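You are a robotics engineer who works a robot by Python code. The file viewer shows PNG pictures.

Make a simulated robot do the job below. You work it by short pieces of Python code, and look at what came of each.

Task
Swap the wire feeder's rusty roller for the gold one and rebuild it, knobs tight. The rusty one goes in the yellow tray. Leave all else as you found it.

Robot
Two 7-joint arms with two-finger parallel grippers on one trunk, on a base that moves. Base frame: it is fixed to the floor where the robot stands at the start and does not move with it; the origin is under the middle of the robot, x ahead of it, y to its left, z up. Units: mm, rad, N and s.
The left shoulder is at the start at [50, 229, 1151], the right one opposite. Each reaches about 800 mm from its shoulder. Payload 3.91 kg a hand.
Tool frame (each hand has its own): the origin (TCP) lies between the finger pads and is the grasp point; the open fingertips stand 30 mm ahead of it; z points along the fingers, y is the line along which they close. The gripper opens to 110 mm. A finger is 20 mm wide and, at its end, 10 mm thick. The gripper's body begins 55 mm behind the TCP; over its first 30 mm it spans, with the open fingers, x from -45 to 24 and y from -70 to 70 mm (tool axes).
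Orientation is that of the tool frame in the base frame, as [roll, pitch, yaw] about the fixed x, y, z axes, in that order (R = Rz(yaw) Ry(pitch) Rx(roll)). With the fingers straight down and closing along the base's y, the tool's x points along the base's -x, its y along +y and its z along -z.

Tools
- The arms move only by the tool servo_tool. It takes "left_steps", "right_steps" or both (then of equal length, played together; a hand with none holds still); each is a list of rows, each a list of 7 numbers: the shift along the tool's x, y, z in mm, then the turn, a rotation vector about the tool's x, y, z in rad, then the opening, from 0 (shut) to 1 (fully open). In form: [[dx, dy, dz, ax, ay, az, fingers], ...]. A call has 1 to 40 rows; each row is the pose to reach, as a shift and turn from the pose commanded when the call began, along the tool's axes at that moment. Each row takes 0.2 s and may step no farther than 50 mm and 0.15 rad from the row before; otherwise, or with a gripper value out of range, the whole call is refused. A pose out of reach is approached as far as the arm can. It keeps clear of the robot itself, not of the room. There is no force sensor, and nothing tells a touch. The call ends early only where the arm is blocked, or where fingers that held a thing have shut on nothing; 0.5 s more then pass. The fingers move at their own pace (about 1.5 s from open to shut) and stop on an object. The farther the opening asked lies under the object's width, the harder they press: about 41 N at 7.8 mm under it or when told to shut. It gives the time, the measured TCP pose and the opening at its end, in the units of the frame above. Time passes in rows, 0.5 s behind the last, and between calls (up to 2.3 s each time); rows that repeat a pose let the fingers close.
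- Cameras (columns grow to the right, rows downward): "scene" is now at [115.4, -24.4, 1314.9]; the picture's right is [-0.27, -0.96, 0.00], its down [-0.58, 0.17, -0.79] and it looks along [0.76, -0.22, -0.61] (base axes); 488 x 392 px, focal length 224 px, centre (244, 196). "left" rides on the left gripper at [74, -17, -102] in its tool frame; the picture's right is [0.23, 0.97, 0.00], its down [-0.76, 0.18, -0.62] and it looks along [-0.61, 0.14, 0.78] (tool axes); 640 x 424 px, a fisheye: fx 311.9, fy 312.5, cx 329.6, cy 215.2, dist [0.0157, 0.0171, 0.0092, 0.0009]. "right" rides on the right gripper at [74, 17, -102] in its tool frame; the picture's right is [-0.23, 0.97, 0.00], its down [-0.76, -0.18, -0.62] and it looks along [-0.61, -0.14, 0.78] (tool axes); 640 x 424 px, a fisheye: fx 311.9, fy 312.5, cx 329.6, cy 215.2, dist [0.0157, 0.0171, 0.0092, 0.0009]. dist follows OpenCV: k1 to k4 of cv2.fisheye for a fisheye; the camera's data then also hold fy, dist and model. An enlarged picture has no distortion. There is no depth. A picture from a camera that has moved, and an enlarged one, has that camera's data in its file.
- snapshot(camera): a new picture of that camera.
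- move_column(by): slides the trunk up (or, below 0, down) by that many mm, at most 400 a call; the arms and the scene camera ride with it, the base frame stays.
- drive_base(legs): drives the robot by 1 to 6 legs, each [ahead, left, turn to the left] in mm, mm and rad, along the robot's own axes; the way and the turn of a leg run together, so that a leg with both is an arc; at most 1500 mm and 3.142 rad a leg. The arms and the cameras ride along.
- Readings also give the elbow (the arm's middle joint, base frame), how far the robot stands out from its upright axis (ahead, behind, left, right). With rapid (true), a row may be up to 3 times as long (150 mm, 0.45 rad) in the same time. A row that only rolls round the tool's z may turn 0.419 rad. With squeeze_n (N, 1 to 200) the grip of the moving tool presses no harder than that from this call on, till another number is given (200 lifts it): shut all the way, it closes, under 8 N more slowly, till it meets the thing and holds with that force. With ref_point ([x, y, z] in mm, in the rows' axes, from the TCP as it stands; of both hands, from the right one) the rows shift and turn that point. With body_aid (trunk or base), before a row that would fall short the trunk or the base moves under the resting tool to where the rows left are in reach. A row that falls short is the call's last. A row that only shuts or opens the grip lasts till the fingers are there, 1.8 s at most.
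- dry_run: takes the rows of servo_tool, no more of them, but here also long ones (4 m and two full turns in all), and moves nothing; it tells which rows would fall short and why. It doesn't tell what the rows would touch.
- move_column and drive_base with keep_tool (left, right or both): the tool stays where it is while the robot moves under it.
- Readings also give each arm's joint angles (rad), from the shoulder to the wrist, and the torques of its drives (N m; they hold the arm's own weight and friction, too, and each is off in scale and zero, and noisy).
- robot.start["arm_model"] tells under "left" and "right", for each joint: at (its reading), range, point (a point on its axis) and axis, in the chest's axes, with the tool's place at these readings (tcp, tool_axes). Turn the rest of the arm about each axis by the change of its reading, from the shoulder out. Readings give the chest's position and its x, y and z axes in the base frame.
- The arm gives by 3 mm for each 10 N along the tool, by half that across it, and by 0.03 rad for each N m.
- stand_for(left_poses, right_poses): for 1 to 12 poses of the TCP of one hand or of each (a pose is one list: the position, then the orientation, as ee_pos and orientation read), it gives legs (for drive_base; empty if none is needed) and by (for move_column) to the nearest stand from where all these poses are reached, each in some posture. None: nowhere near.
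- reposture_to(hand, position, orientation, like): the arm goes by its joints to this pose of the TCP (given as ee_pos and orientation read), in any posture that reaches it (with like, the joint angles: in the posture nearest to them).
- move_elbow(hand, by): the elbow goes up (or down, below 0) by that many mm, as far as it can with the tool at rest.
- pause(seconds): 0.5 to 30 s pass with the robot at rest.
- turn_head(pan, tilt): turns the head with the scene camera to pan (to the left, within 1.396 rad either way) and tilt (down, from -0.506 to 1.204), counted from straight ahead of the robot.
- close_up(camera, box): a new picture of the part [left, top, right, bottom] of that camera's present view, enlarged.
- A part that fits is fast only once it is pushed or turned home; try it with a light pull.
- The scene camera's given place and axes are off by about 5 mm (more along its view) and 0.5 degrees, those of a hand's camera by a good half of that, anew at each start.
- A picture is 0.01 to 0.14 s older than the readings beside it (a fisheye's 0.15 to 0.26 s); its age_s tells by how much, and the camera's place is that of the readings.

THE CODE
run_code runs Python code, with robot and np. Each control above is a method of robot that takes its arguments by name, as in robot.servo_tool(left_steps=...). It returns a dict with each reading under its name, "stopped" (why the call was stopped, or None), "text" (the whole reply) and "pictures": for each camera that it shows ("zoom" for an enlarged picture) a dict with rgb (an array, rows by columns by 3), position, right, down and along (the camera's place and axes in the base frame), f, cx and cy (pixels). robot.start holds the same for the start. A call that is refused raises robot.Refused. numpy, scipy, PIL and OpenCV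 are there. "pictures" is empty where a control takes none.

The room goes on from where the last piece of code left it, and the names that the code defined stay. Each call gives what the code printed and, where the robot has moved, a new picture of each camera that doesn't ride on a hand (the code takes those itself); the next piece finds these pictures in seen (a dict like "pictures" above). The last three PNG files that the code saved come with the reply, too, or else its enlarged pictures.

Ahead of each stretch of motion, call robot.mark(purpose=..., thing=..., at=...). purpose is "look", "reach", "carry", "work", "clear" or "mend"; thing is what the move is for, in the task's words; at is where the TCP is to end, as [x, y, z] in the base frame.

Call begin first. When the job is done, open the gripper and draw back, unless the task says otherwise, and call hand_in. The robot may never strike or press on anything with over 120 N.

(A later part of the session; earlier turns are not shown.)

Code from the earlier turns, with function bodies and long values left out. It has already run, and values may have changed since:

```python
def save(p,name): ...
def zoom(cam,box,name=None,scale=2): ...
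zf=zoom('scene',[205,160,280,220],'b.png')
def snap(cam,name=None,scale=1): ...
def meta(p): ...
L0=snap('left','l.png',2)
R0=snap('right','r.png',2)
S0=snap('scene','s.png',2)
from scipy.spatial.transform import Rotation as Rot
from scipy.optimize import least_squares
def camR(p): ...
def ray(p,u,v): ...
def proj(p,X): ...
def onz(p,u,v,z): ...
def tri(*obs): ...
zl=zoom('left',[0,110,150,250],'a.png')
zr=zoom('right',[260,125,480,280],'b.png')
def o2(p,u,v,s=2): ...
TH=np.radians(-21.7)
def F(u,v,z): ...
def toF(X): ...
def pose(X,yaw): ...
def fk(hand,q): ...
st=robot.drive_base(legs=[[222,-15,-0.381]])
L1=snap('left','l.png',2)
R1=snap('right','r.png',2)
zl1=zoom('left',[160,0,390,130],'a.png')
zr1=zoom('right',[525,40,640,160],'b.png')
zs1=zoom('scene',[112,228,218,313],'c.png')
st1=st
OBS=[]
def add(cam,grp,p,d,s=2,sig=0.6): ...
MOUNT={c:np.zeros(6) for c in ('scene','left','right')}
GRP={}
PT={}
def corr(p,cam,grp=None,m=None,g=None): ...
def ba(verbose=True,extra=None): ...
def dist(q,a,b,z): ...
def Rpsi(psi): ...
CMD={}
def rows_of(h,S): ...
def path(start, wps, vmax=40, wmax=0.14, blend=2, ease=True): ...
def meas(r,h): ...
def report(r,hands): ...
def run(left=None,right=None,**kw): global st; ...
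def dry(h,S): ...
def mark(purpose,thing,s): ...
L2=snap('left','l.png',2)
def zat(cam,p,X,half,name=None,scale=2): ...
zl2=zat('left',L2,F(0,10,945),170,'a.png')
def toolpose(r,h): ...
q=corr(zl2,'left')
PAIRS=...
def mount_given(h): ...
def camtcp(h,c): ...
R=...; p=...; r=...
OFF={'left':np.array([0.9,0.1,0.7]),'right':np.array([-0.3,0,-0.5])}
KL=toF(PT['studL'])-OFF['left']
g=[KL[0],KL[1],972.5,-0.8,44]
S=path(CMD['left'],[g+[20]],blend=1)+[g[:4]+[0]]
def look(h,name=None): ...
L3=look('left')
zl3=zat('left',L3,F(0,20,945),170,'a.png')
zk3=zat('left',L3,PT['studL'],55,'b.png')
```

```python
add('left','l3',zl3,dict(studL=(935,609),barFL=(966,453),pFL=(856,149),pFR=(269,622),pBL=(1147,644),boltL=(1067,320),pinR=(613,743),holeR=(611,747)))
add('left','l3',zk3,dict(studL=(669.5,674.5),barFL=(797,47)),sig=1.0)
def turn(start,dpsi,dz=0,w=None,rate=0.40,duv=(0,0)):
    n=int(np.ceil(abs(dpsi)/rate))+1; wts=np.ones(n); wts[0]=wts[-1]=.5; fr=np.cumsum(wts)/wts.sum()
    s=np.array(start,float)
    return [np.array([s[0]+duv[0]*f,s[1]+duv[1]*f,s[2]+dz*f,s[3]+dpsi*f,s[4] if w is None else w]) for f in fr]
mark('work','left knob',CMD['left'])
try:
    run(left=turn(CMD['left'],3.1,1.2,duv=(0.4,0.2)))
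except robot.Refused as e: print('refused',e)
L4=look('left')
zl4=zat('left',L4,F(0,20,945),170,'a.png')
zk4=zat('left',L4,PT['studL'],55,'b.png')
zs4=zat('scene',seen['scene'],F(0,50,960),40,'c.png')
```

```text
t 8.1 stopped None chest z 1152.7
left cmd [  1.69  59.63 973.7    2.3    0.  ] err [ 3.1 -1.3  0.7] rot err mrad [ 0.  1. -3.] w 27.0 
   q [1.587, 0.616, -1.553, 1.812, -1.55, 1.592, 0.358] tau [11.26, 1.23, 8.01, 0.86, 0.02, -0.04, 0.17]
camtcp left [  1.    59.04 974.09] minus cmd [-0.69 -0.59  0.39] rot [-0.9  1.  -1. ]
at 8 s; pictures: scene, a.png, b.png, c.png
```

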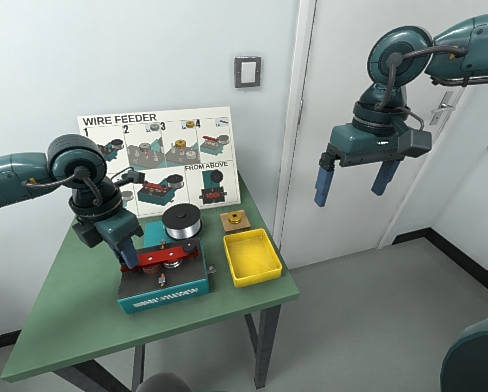

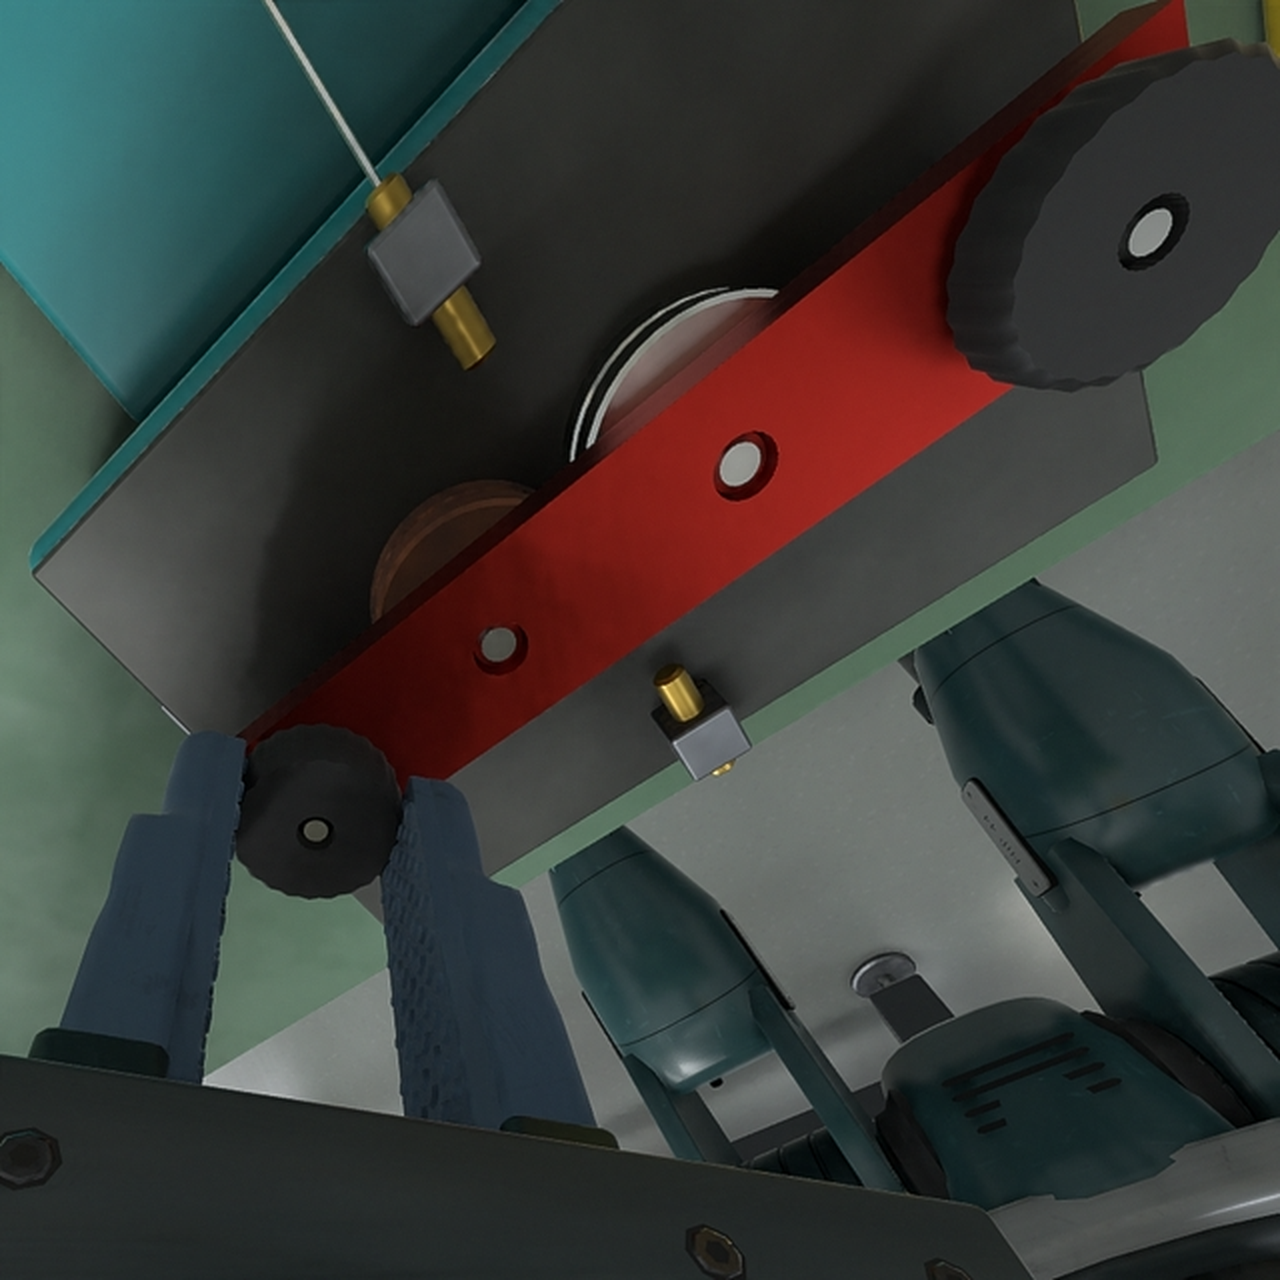

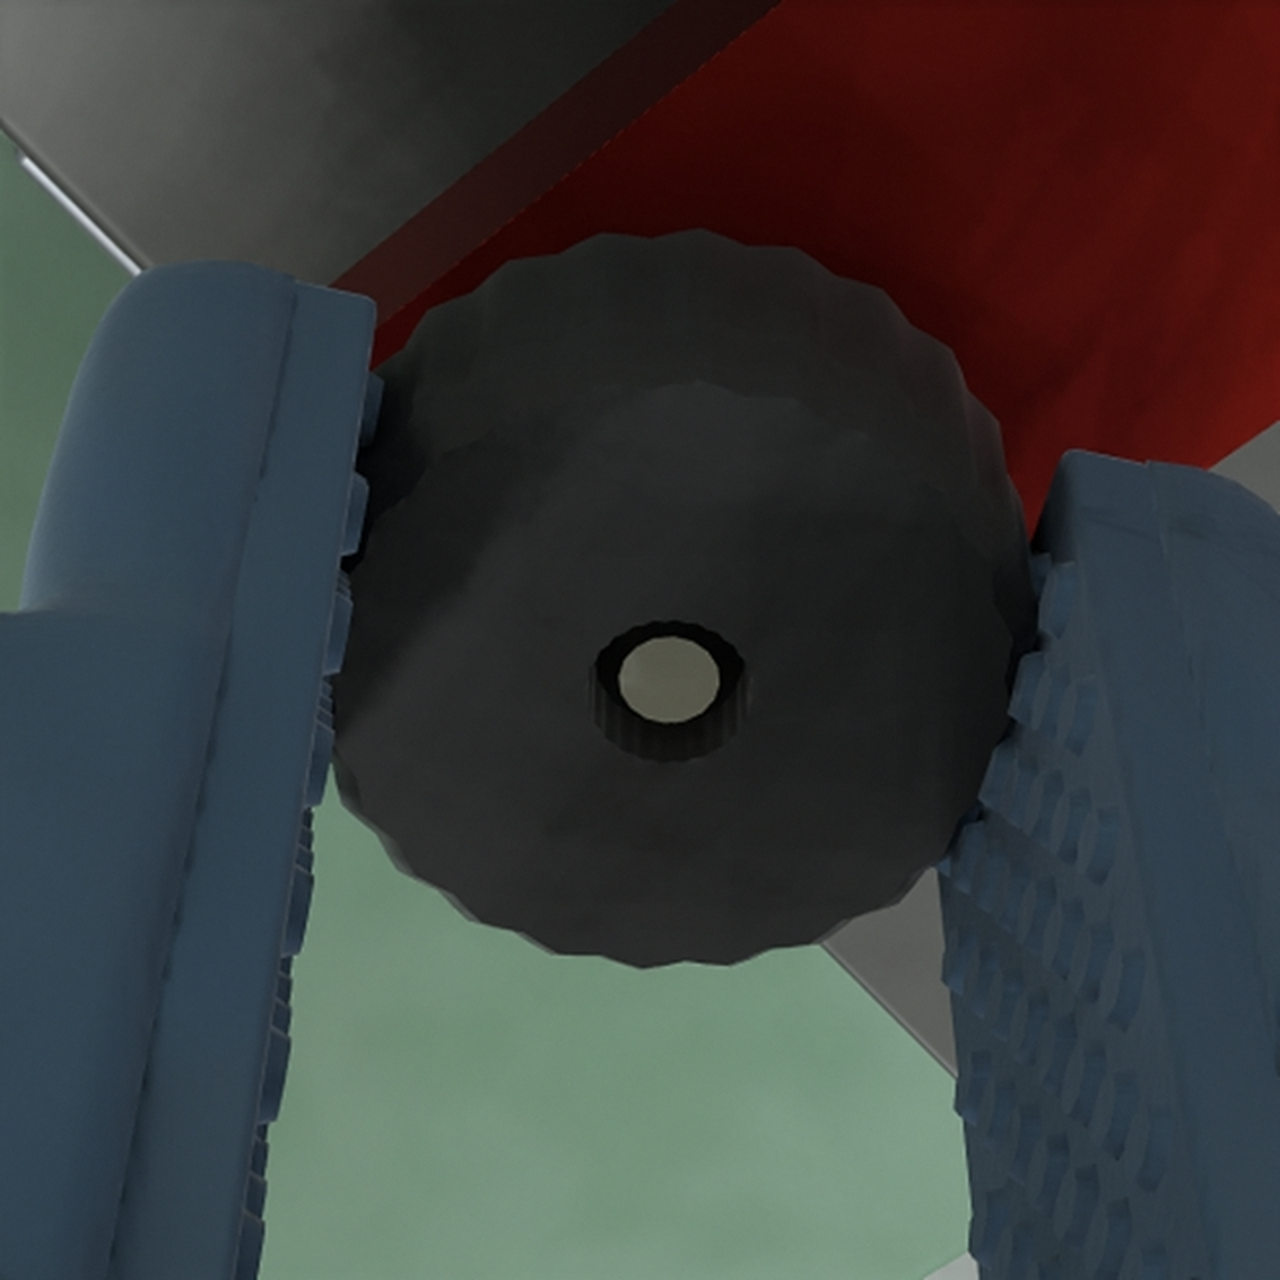

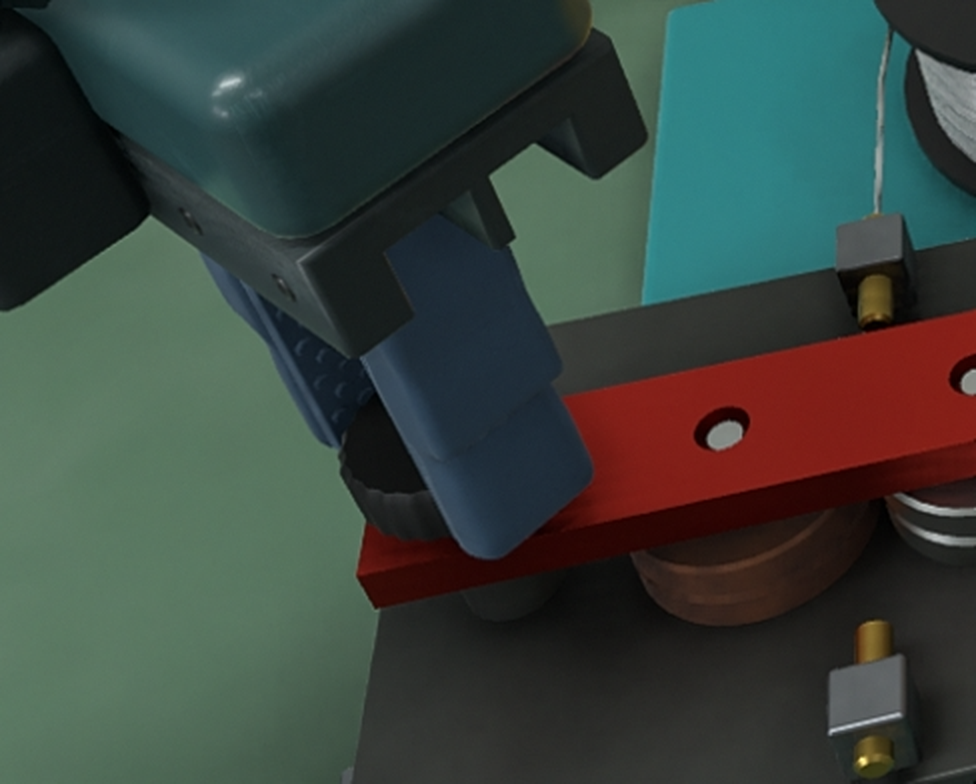

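```python
add('left','l4',zl4,dict(studL=(316,830),studR=(1150,233),pFR=(1157,461),pBL=(33,573),pinR=(740,464),holeR=(745,466),pinL=(499,644),holeL=(501,649)))
add('left','l4',zk4,dict(studL=(669.5,679.5)),sig=1.0)
ba(['studL','studR','holeL','pinL','pinR','pFL','barFL'])
print({g:GRP[g][:3] for g in GRP})
run(left=turn(CMD['left'],2.55,1.2))
L5=look('left')
zl5=zat('left',L5,F(0,20,945),170,'a.png')
KBOX=[276,136,386,246]
print(proj(corr(L5,'left'),PT['studL']))
zk5=zat('left',L5,PT['studL'],55,'b.png')
```

```text
rms 3.9153042800837987 max 61.27740071519515
scene [3.242 1.189 0.89 ] [ 1.207 -7.376 -0.519] [1.39  1.877 1.665]
left [2.246 0.342 3.091] [-2.6   -4.357 -2.434] [0.453 1.259 1.588]
right [ 1.173  1.602 -0.612] [-1.404  6.476  0.466] [1.134 1.47  1.828]
studL [  2.83  61.35 955.01] [0.39 0.39 2.02]
studR [  3.69 -58.77 954.06] [0.44 0.45 1.99]
holeL [  3.06  21.93 939.44] [0.41 0.4  2.02]
pinL [  3.23  21.9  937.87] [0.4  0.4  2.03]
pinR [  3.41 -19.1  937.49] [0.42 0.41 2.01]
pFL [-53.26  82.43 911.78] [0.42 0.41 2.05]
barFL [-10.82  76.14 939.48] [0.4  0.4  2.05]
{'l0': array([0.925, 0.158, 0.531]), 'l1': array([ 0.436, -0.025, -0.335]), 'r0': array([-0.2  ,  0.013, -0.287]), 'r1': array([ 0.299, -0.059,  0.381]), 's0': array([-0.221,  0.023, -0.106]), 's1': array([ 0.146, -0.151,  0.079]), 'l2': array([-0.015,  0.51 ,  0.253]), 'l3': array([-1.122,  0.022, -0.675]), 'l4': array([-0.34 , -0.484,  0.12 ])}
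t 10.0 stopped None chest z 1153.9
left cmd [  1.69  59.63 974.9    4.85   0.  ] err [ 0.2  0.3 -0.7] rot err mrad [ 1. -1.  1.] w 27.0 
   q [1.6, 0.618, -1.574, 1.817, -1.546, 1.578, 2.911] tau [12.49, 1.02, 8.84, 1.0, -0.13, -0.01, 0.2]
camtcp left [  1.61  59.07 975.17] minus cmd [-0.08 -0.55  0.27] rot [-0.4 -1.4 -1.5]
[[330.647 172.531]]
at 10 s; pictures: scene, a.png, b.png
```

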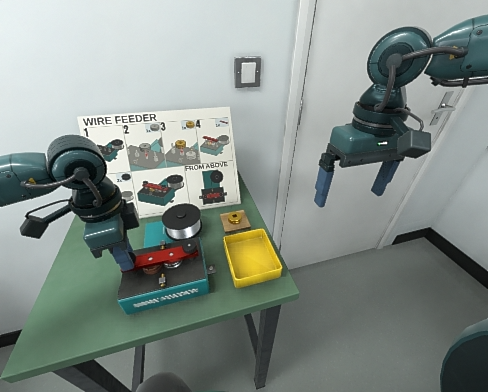

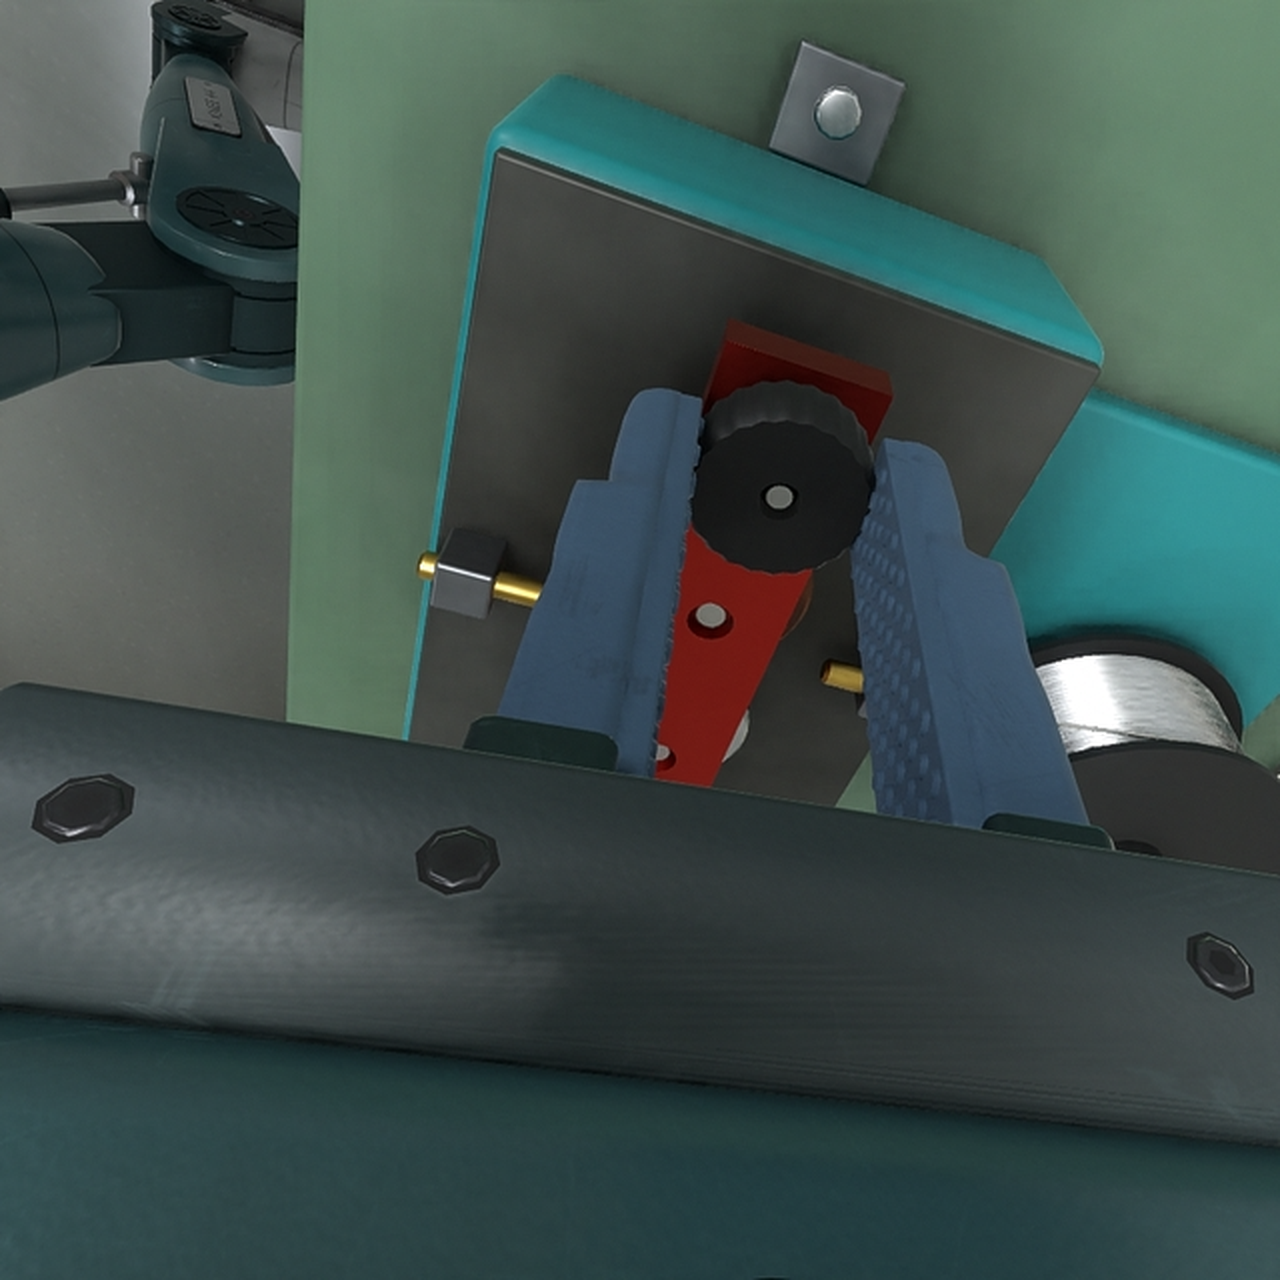

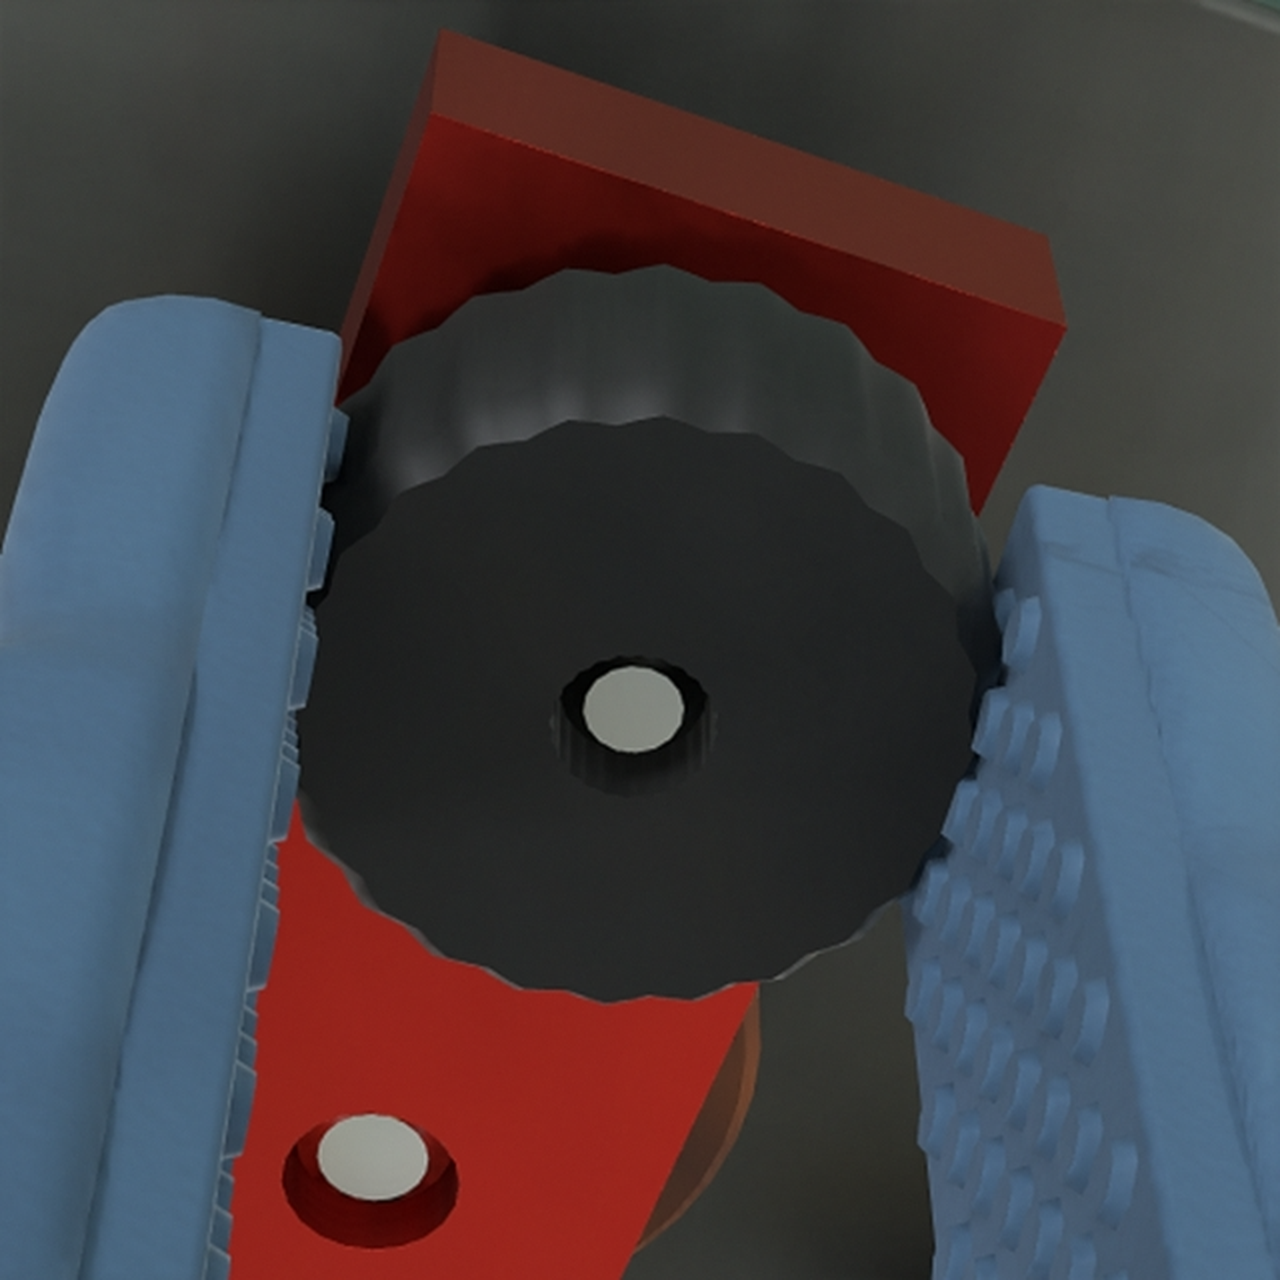

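```python
OBS[:]=[o for o in OBS if not (o[1]=='l3' and o[3]=='pBL')]
add('left','l5',zl5,dict(studL=(779,497),boltL=(839,112),pFL=(497,153),pBL=(1099,369),pinL=(711,615),holeL=(710,620),barFL=(726,342),barBL=(892,398)))
add('left','l5',zk5,dict(studL=(633.5,709.5),barFL=(432,114),barBL=(1067,327),pinL=(373,1157),holeL=(370,1180)),sig=1.0)
ba(['studL','studR','holeL','pinL','pinR','pFL','barFL','boltL'])
print({g:GRP[g][:3].round(2) for g in GRP})
def truetcp(h,pic,grp):
    # tool pose with the view's fitted pose error
    q=corr(pic,h,m=np.zeros(6),g=GRP[grp]); return camtcp(h,q)
for pic,g in ((L2,'l2'),(L3,'l3'),(L4,'l4'),(L5,'l5')):
    t,R=truetcp('left',pic,g); print(g,toF(t),'stud in tool',R.T@(PT['studL']-t))
print(mount_given('left')[0])
```

```text
rms 3.7454406628639103 max 60.739014099247086
scene [3.835 0.758 1.11 ] [ 0.008 -7.974 -0.253] [1.407 1.897 1.664]
left [ 2.134 -0.002  3.167] [-1.594 -4.56  -1.963] [0.463 1.263 1.593]
right [ 1.555  1.807 -0.732] [-0.469  5.2   -0.586] [1.14  1.482 1.828]
studL [  2.5   61.03 954.85] [0.43 0.36 2.02]
studR [  3.4  -59.03 953.95] [0.47 0.44 2.  ]
holeL [  2.89  21.63 939.37] [0.44 0.38 2.03]
pinL [  2.99  21.64 937.64] [0.44 0.37 2.03]
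pinR [  3.1  -19.38 937.32] [0.45 0.4  2.02]
pFL [-53.74  81.99 912.22] [0.45 0.39 2.05]
barFL [-11.45  75.78 939.93] [0.43 0.37 2.04]
boltL [  2.45  97.99 858.55] [0.53 0.44 2.49]
{'l0': array([1.15, 0.08, 0.74]), 'l1': array([ 0.45, -0.15, -0.17]), 'r0': array([-0.2 ,  0.  , -0.31]), 'r1': array([ 0.32, -0.03,  0.42]), 's0': array([-0.24,  0.04, -0.05]), 's1': array([ 0.16, -0.19,  0.03]), 'l2': array([-0.19,  0.14,  0.39]), 'l3': array([-1.22, -0.46, -0.59]), 'l4': array([-0.99, -0.41,  0.25]), 'l5': array([ 0.58,  1.47, -0.73])}
l2 [  2.429  59.246 998.984] stud in tool [ 1.293  1.34  44.132]
l3 [  1.68   59.375 973.253] stud in tool [ 0.597  1.726 18.407]
l4 [  3.6    62.576 974.171] stud in tool [ 0.556  1.785 19.325]
l5 [  0.847  60.381 974.426] stud in tool [ 0.439  1.667 19.582]
[  73.979  -17.5   -102.5  ]
at 10 s; pictures: none, as the robot has not moved
```

```python
def resid(th=1.5):
    for o in OBS:
        if o[3] in PT:
            e=proj(corr(o[2],o[0],o[1]),PT[o[3]])[0]-[o[4],o[5]]
            if np.abs(e).max()>th: print(o[1],o[3],(e*2).round(1))
resid()
print(mount_given('left')[2])
for z in (zl3,zk3,zl4,zk4,zl5,zk5): print(meta(z))
```

```text
[[  74.27   -19.079 -101.989]
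 [  73.721  -17.57  -103.072]
 [  75.207  -18.746 -102.011]
 [  76.401  -17.263 -102.545]
 [  70.906  -15.362 -102.08 ]
 [  73.37   -17.646 -103.355]]
{'position': array([ 625.3,  -47.4, 1076.4]), 'right': array([0.814, 0.581, 0.002]), 'down': array([ 0.453, -0.637,  0.624]), 'along': array([ 0.363, -0.507, -0.782]), 'f': 428.0, 'cx': 466.1, 'cy': 355.1, 'age_s': 0.188}
{'position': array([ 625.3,  -47.4, 1076.4]), 'right': array([0.814, 0.581, 0.002]), 'down': array([ 0.453, -0.637,  0.624]), 'along': array([ 0.363, -0.507, -0.782]), 'f': 1746.9, 'cx': 329.2, 'cy': 543.0, 'age_s': 0.188}
{'position': array([ 709.7, -173.1, 1076.4]), 'right': array([-0.837, -0.548,  0.002]), 'down': array([-0.427,  0.655,  0.624]), 'along': array([-0.343,  0.521, -0.782]), 'f': 415.6, 'cx': 156.6, 'cy': 465.0, 'age_s': 0.201}
{'position': array([ 709.7, -173.1, 1076.4]), 'right': array([-0.837, -0.548,  0.002]), 'down': array([-0.427,  0.655,  0.624]), 'along': array([-0.343,  0.521, -0.782]), 'f': 1744.8, 'cx': 329.6, 'cy': 549.0, 'age_s': 0.201}
{'position': array([ 669. ,  -33.6, 1077.6]), 'right': array([ 1.   , -0.013,  0.002]), 'down': array([-0.011, -0.781,  0.624]), 'along': array([-0.007, -0.624, -0.781]), 'f': 457.9, 'cx': 388.3, 'cy': 304.1, 'age_s': 0.18}
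{'position': array([ 669. ,  -33.6, 1077.6]), 'right': array([ 1.   , -0.013,  0.002]), 'down': array([-0.011, -0.781,  0.624]), 'along': array([-0.007, -0.624, -0.781]), 'f': 1740.6, 'cx': 311.7, 'cy': 566.0, 'age_s': 0.18}
at 10 s; pictures: none, as the robot has not moved
```

```python
for g in GRP: print(g,GRP[g][:3].round(2),(GRP[g][3:]*1000).round(1))
zz=zat('left',L5,F(0,20,945),170,'a.png'); print(meta(zz))
for n in ('boltL','pFL','pBL'): print(n,proj(corr(zz,'left','l5'),PT[n])*2,proj(corr(zz,'left'),PT[n])*2)
```

```text
l0 [1.15 0.08 0.74] [-0.7 -1.1  2.1]
l1 [ 0.45 -0.15 -0.17] [-0.1 -0.1  2. ]
r0 [-0.2   0.   -0.31] [0.1 0.6 0.2]
r1 [ 0.32 -0.03  0.42] [-0.2 -0.7  0.1]
s0 [-0.24  0.04 -0.05] [ 0.5 -0.1 -0.2]
s1 [ 0.16 -0.19  0.03] [-0.4  0.2  0.3]
l2 [-0.19  0.14  0.39] [-0.3  0.4  0.4]
l3 [-1.22 -0.46 -0.59] [0.6 0.8 1.3]
l4 [-0.99 -0.41  0.25] [  0.2   0.2 -72.9]
l5 [ 0.58  1.47 -0.73] [  0.2  -1.6 -12.8]
{'position': array([ 669. ,  -33.6, 1077.6]), 'right': array([ 1.   , -0.013,  0.002]), 'down': array([-0.011, -0.781,  0.624]), 'along': array([-0.007, -0.624, -0.781]), 'f': 457.9, 'cx': 388.5, 'cy': 301.8, 'age_s': 0.18}
boltL [[839.548 109.111]] [[841.536 101.198]]
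pFL [[498.603 146.627]] [[499.646 131.302]]
pBL [[1100.145  366.315]] [[1099.459  361.11 ]]
at 10 s; pictures: a.png
```

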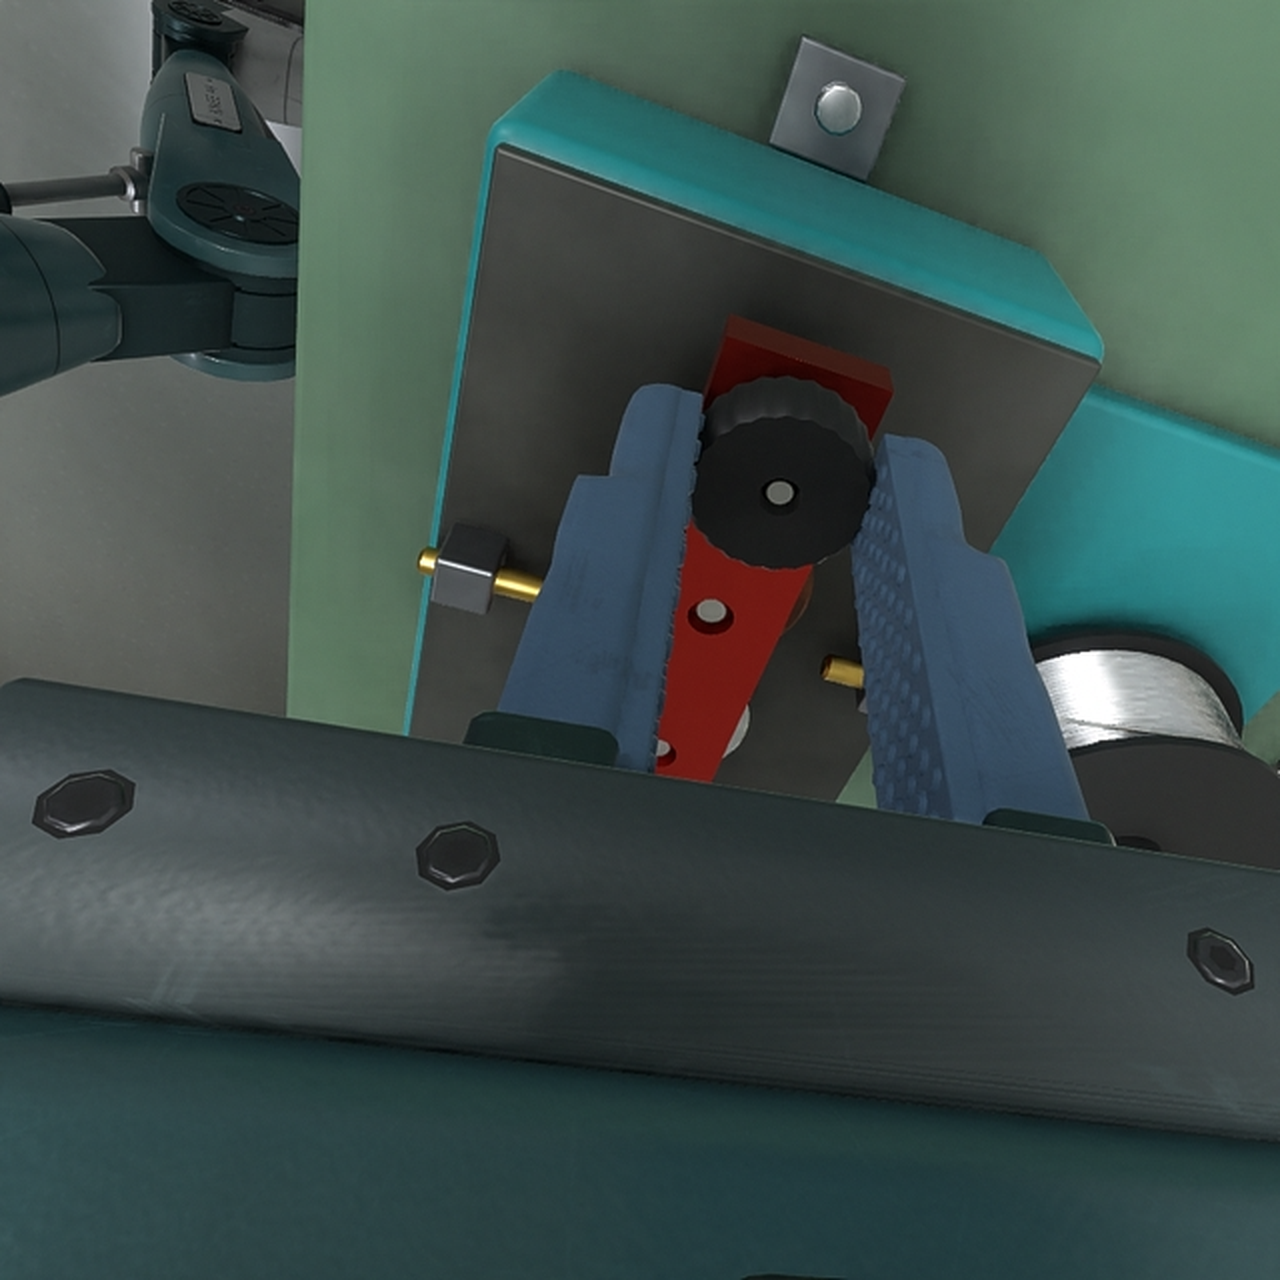

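```python
RM={h:mount_given(h)[1] for h in ('left','right')}
TM={'left':np.array([74,-17.3,-102.3]),'right':np.array([74,17.3,-102.3])}
def camtcp(h,c):
    R=camR(c)@RM[h].T; return np.array(c['position'])-R@TM[h],R
def corr(p,cam,grp=None,m=None,g=None):
    m=MOUNT[cam] if m is None else m
    if g is None: g=GRP.get(grp,np.zeros(6))
    R=camR(p); q=dict(p); pos=np.array(p['position']); piv=pos if cam=='scene' else pos-R@RM[cam].T@TM[cam]
    Rg=Rot.from_rotvec(g[3:]).as_matrix()
    q['position']=piv+Rg@(pos+R@m[:3]-piv)+g[:3]
    q['right'],q['down'],q['along']=(Rg@R@Rot.from_rotvec(m[3:]).as_matrix()).T; return q
LOOSE={'l4','l5'}
GPIC={}
def ba(verbose=True,extra=None):
    names=sorted({o[3] for o in OBS if len({x[1] for x in OBS if x[3]==o[3]})>1}); obs=[o for o in OBS if o[3] in names]
    grps=sorted({o[1] for o in obs}); cams=['scene','left','right']
    x0=np.concatenate([MOUNT[c] for c in cams]+[GRP.get(g,np.zeros(6)) for g in grps]+[PT[n] if n in PT else tri(*[(o[2],o[4],o[5]) for o in obs if o[3]==n])[0] for n in names])
    blocks={}
    for o in obs: blocks.setdefault(id(o[2]),[]).append(o); GPIC[o[1]]=(o[0],o[2])
    def un(x):
        return dict(zip(cams,x[:18].reshape(3,6))),dict(zip(grps,x[18:18+6*len(grps)].reshape(-1,6))),dict(zip(names,x[18+6*len(grps):].reshape(-1,3)))
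    def res(x):
        M,G,X=un(x); r=[]
        for b in blocks.values():
            q=corr(b[0][2],b[0][0],m=M[b[0][0]],g=G[b[0][1]])
            r.append(((proj(q,[X[o[3]] for o in b])-[[o[4],o[5]] for o in b])/b[0][6]).ravel())
        for c in cams: r.append(M[c]/(np.array([4,4,6,.008,.008,.008])*(1 if c=='scene' else .55)))
        for g in grps: r.append(G[g]/np.array([.6,.6,.6,.0012,.0012,.1 if g in LOOSE else .0015]))
        for g,n in CENTRED:
            h,pic=GPIC[g]; t,R=camtcp(h,corr(pic,h,m=np.zeros(6),g=G[g])); r.append([(R.T@(X[n]-t))[1]/0.2])
        r.append([(X['studL'][2]-X['studR'][2])/.1,(X['pFL'][2]-X['pBL'][2])/.2,(X['pFR'][2]-X['pBR'][2])/.2,(X['pFL'][2]-X['pFR'][2])/.2])
        return np.concatenate(r)
    s=least_squares(res,x0,x_scale='jac',loss='soft_l1',f_scale=2)
    M,G,X=un(s.x); MOUNT.update(M); GRP.update(G); PT.update(X)
    sd=un(np.sqrt(np.diag(np.linalg.inv(s.jac.T@s.jac))))
    if verbose:
        print('rms',np.sqrt(np.mean(s.fun**2)),'max',np.abs(s.fun).max())
        for c in cams: print(c,M[c][:3],M[c][3:]*1000,sd[0][c][:3])
        for n in (names if verbose is True else verbose): print(n,toF(X[n]).round(2),sd[2][n].round(2))
CENTRED=[('l3','studL'),('l4','studL'),('l5','studL')]
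ba()
for g in GRP: print(g,GRP[g][:3].round(2),(GRP[g][3:]*1000).round(1))
for pic,g in ((L2,'l2'),(L3,'l3'),(L4,'l4'),(L5,'l5')):
    t,R=truetcp('left',pic,g); print(g,toF(t),'stud in tool',R.T@(PT['studL']-t))
t,R=truetcp('left',L5,'l5'); q=corr(zk5,'left','l5')
for x,y in ((10,-15),(10,15)): print(proj(q,t+R@[x,y,30])*2)
```

```text
rms 0.6138336840506876 max 2.51845379726376
scene [ 3.369 -0.126  2.142] [-2.898 -4.889 -2.513] [1.321 1.85  1.655]
left [ 0.062 -0.555  3.235] [-1.867 -3.594 -2.972] [0.234 1.253 1.576]
right [ 2.636  1.212 -2.38 ] [ 0.611 -0.789 -0.682] [1.014 1.443 1.82 ]
barBL [ 15.46  74.46 939.79] [0.34 0.37 2.04]
barFL [-12.2   74.08 939.02] [0.32 0.32 2.  ]
barFR [-11.53 -75.5  938.58] [0.4  0.41 1.99]
barFRb [-11.68 -75.63 930.14] [0.42 0.42 1.99]
boltL [  1.71  96.34 857.61] [0.41 0.38 2.37]
boltR [  1.67 -97.69 859.25] [0.57 0.47 2.06]
gold [ 142.2  -189.57  878.48] [0.97 1.07 2.16]
holeL [  1.77  19.88 938.98] [0.33 0.33 1.99]
holeR [  1.94 -21.04 938.87] [0.35 0.35 1.99]
noz [-55.07  -0.66 920.64] [0.51 0.38 2.01]
pBL [ 57.89  81.1  911.48] [0.39 0.37 2.01]
pBR [ 58.23 -81.65 911.76] [0.49 0.48 2.01]
pFL [-54.65  80.38 911.47] [0.34 0.32 2.  ]
pFR [-54.01 -82.2  911.47] [0.41 0.42 1.99]
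pinL [  1.88  19.87 937.19] [0.33 0.33 1.99]
pinR [  1.97 -21.03 937.23] [0.36 0.36 1.99]
studL [  1.72  59.26 954.13] [0.31 0.31 1.98]
studR [  2.11 -60.43 954.08] [0.38 0.4  1.98]
l0 [0.32 0.04 0.43] [-0.9  0.   1.1]
l1 [-0.37  0.38 -0.42] [ 0.8  0.1 -0.5]
r0 [-0.16  0.16 -0.27] [0.3 0.5 0.5]
r1 [ 0.21 -0.08  0.4 ] [-0.6 -0.2 -0.5]
s0 [-0.09  0.03  0.02] [ 0.6 -0.1 -0.1]
s1 [ 0.05 -0.13 -0.03] [-0.5  0.4  0.3]
l2 [ 0.   -0.12  0.69] [-0.3  0.1 -1. ]
l3 [-1.01 -0.55 -0.37] [0.3 0.3 0.4]
l4 [0.48 0.18 0.16] [  0.3  -0.1 -82.9]
l5 [ 0.38  0.07 -0.57] [ -0.7  -0.2 -22.9]
l2 [  2.588  58.935 999.482] stud in tool [ 0.91  -0.362 45.348]
l3 [  1.82   59.107 973.744] stud in tool [ 0.171  0.013 19.612]
l4 [  1.591  59.381 974.263] stud in tool [ 0.172 -0.054 20.13 ]
l5 [  1.742  59.228 974.795] stud in tool [ 0.06  -0.056 20.662]
[[326.911 304.828]]
[[1044.042  459.986]]
at 10 s; pictures: none, as the robot has not moved
```

```python
OFF['left']=np.array([0.8,0.3,1.2])
KL=toF(PT['studL'])-OFF['left']; KR=toF(PT['studR'])-OFF['left']
Z0=971.5; PITCH=1.15
def unscrew_cycle(K,rise,lo,hi,pull=2.0):
    c=CMD['left'].copy(); c[4]=39
    S=[c]+turn(c,lo-c[3],Z0+rise-c[2],duv=(K[0]-c[0],K[1]-c[1]),rate=0.41)
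    c=S[-1].copy(); c[4]=0
    S+=[c]+turn(c,hi-lo,PITCH*(hi-lo)/(2*np.pi)+pull,rate=0.41)
    run(left=S)
KBOX=[276,118,386,228]
turnedL=5.65
unscrew_cycle(KL,1.05,-0.85,4.8); turnedL+=5.65
look('left'); zk=zoom('left',KBOX,'b.png')
```

```text
t 17.9 stopped None chest z 1154.0
left cmd [  0.92  58.96 975.58   4.8    0.  ] err [ 1.3  0.8 -2. ] rot err mrad [ 0. -2.  7.] w 27.0 
   q [1.6, 0.616, -1.58, 1.817, -1.546, 1.573, 2.868] tau [12.67, -0.87, 9.79, 1.54, 0.55, -0.19, 0.22]
camtcp left [  2.33  57.43 973.92] minus cmd [ 1.41 -1.53 -1.67] rot [ 0.2 -1.3  3. ]
at 18 s; pictures: scene, b.png
```

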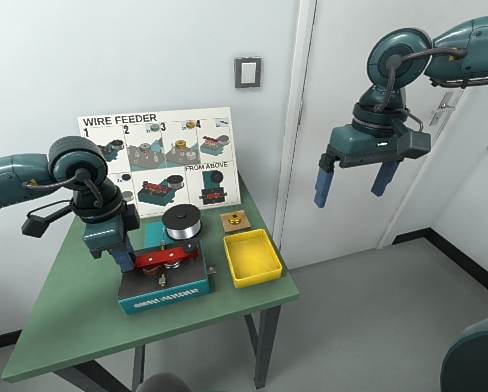

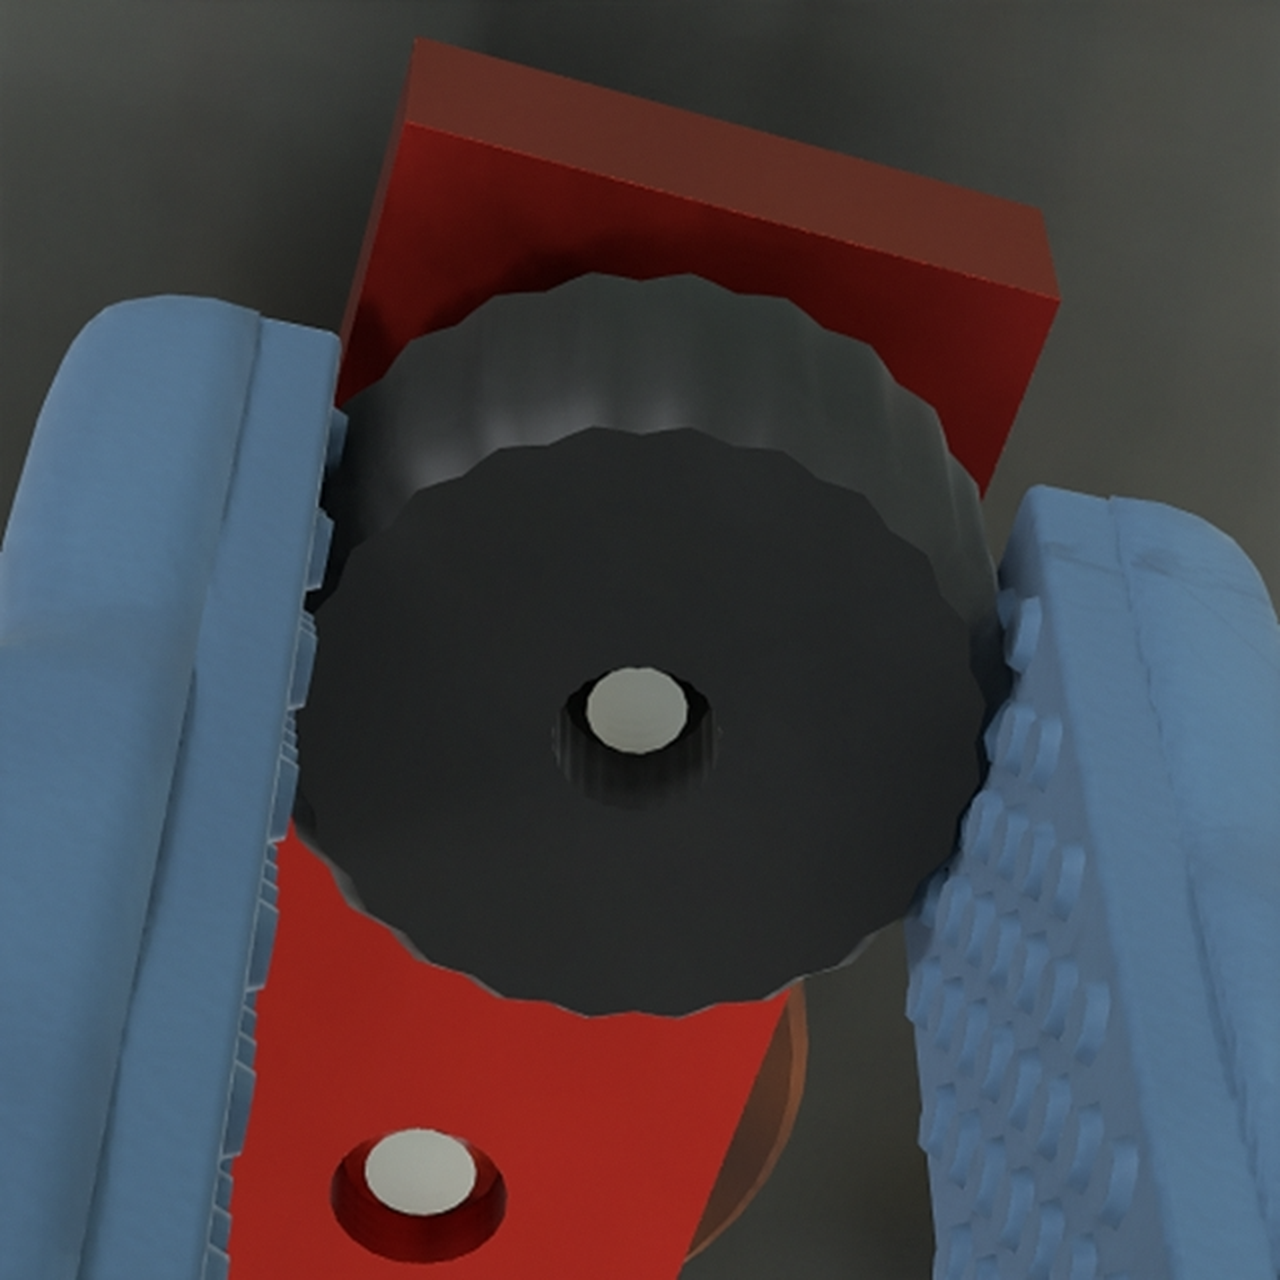

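```python
PITCH=1.0
def is_free():
    p=snap('left'); dz=camtcp('left',p)[0][2]-CMD['left'][2]; dz2=st['left_ee_pos'][2]-CMD['left'][2]
    print('dz',round(dz,2),round(dz2,2)); return (dz+dz2)/2>-0.3
for i in range(2):
    unscrew_cycle(KL,turnedL/(2*np.pi),-0.85,4.8,pull=2.5); turnedL+=5.65
    zk=zoom('left',KBOX,'abc'[i]+'.png',1)
    if is_free(): break
print(turnedL/2/np.pi)
```

```text
t 25.6 stopped None chest z 1157.1
left cmd [  0.92  58.96 976.7    4.8    0.  ] err [ 2.6  0.7 -1.2] rot err mrad [-1.  1.  6.] w 27.1 
   q [1.587, 0.616, -1.564, 1.813, -1.553, 1.583, 2.868] tau [12.61, -0.41, 9.66, 1.27, 0.54, -0.27, 0.2]
dz -1.02 -1.2
t 33.2 stopped None chest z 1156.7
left cmd [  0.92  58.96 977.6    4.8    0.  ] err [ 2.1  0.  -1.4] rot err mrad [-4.  0.  0.] w 27.5 
   q [1.599, 0.616, -1.574, 1.817, -1.545, 1.576, 2.861] tau [12.89, 1.97, 9.53, 1.35, 0.28, 0.1, 0.19]
dz -1.31 -1.4
3.596901713876835
at 33 s; pictures: scene, a.png, b.png
```

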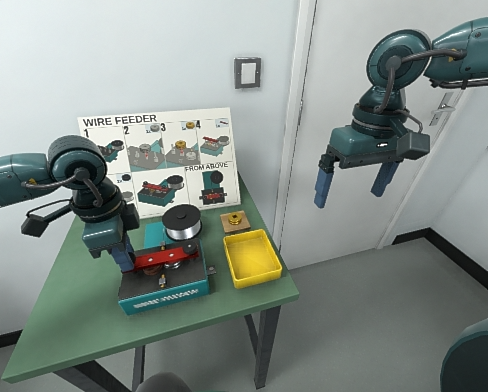

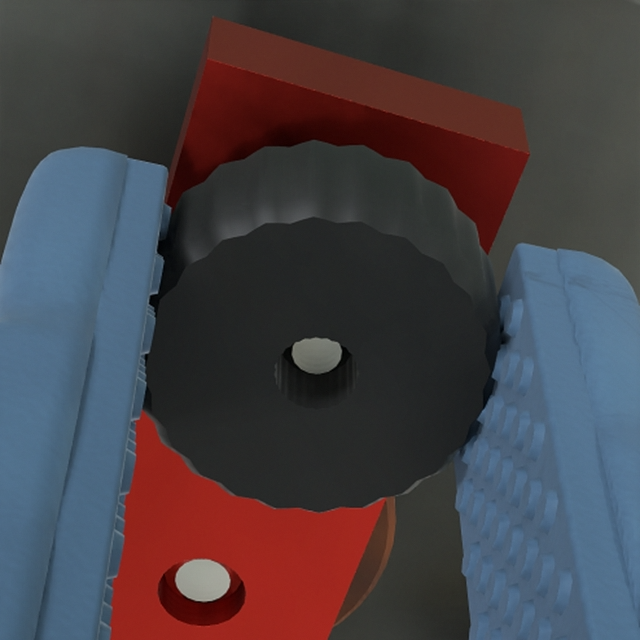

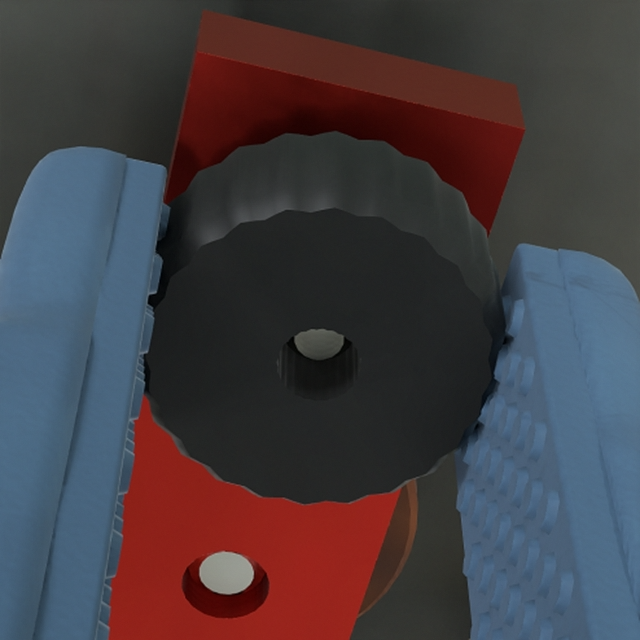

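```python
for i in range(3):
    unscrew_cycle(KL,turnedL/(2*np.pi),-0.85,4.8,pull=2.5); turnedL+=5.65
    zk=zoom('left',KBOX,'abc'[i]+'.png',1)
    if st['stopped'] or is_free(): break
print(turnedL/2/np.pi)
```

```text
t 40.9 stopped None chest z 1157.8
left cmd [  0.92  58.96 978.5    4.8    0.  ] err [1.4 0.1 0.8] rot err mrad [-0.  1. -2.] w 27.5 
   q [1.588, 0.616, -1.56, 1.817, -1.552, 1.588, 2.861] tau [11.32, 0.29, 7.96, 0.73, 0.15, 0.04, 0.19]
dz 0.93 0.8
4.496127142346044
at 41 s; pictures: scene, a.png
```

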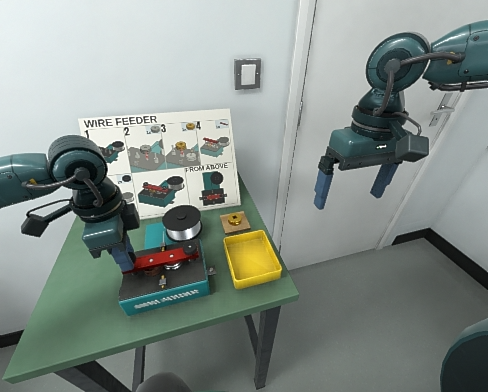

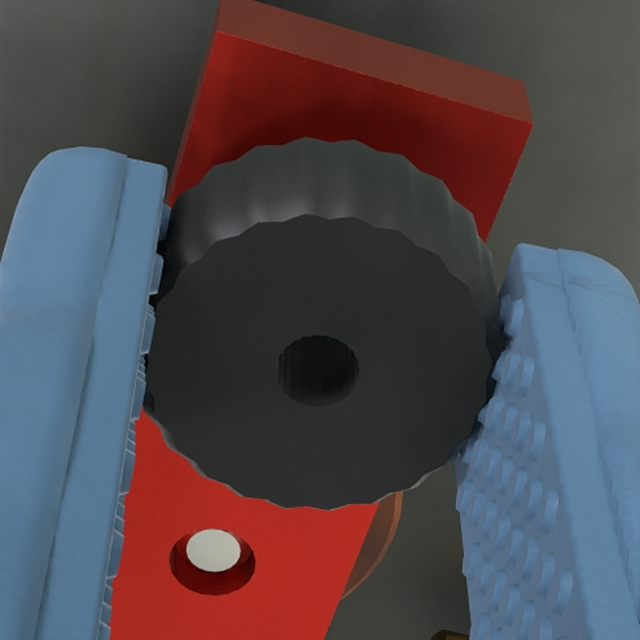

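```python
zkL_free=zk
def T(*obs):
    X,e=tri(*[o2(corr(p,c,g),u,v) for p,c,g,u,v in obs]); return toF(X).round(1),e
print('tab1',T((zl5,'left','l5',804,43),(zl3,'left','l3',1078,248),(zl2,'left','l2',1077,307),(zl1,'left','l1',1224,676)))
print('tab2',T((zl5,'left','l5',904,84),(zl3,'left','l3',1122,334),(zl2,'left','l2',1118,387),(zl1,'left','l1',1189,790)))
print('tabR',T((zf,'scene','s0',910,650),(zs1,'scene','s1',958,396),(zr,'right','r0',704,747),(zr1,'right','r1',128,726)))
print('tableFR',T((S0,'scene','s0',672,477),(zr,'right','r0',87,316),(R1,'right','r1',792,41)))
print('tableFL',T((S0,'scene','s0',290,449),(L0,'left','l0',614,418),(R0,'right','r0',1198,400),(L1,'left','l1',1088,49)))
# feeder's lower front edge on the plane u=-58
for p,c,g,uv in ((zf,'scene','s0',(400,757)),(zl,'left','l0',(1000,482)),(zs1,'scene','s1',(500,697))):
    o,d=ray(*o2(corr(p,c,g),*uv)); a=toF(o); b=toF(o+d)-a; print(a+b*(-58.2-a[0])/b[0])
```

```text
tab1 (array([ -9.9, 105.4, 855. ]), [0.38, 0.19, 0.09, 0.42])
tab2 (array([ 12.9, 105.8, 854.5]), [0.24, 0.11, 0.3, 0.14])
tabR (array([  -9.6, -107.2,  856. ]), [0.28, 0.3, 0.22, 0.68])
tableFR (array([-106. , -273.7,  851.2]), [1.75, 1.05, 0.89])
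tableFL (array([-107.8,  270.9,  851.3]), [2.19, 1.66, 1.33, 0.68])
[-58.2     8.935 855.075]
[-58.2   -15.668 854.564]
[-58.2     4.9   856.389]
at 41 s; pictures: none, as the robot has not moved
```

```python
PL=[45,175]; PR=[-28,175]
mark('carry','left knob',PL+[884])
c=CMD['left']
S=path(c,[[c[0],c[1],998,4.8,0,12],[c[0]+5,c[1]+12,1008,4.6,0,25],[PL[0]-8,PL[1]-20,1000,3.7,0,38],PL+[905,np.pi,0,35],PL+[883.6,np.pi,0,10]],wmax=0.14,blend=1.5)
print(len(S))
run(left=S)
p=look('left','l.png'); zk=zoom('left',KBOX,'b.png',1)
zs=zat('scene',seen['scene'],F(20,120,900),55,'c.png')
```

```text
18
t 44.8 stopped None chest z 1158.7
left cmd [ 45.   175.   883.6    3.14   0.  ] err [ 1.5 -0.5  1.5] rot err mrad [ 4.  1. -0.] w 27.5 
   q [1.419, 0.82, -1.623, 1.648, -1.688, 1.419, 0.843] tau [10.46, 1.68, 7.25, 1.08, -0.09, -0.14, 0.12]
camtcp left [ 45.02 173.38 885.35] minus cmd [ 0.02 -1.62  1.75] rot [ 1.1 -0.4 -0.9]
at 45 s; pictures: scene, l.png, b.png, c.png
```

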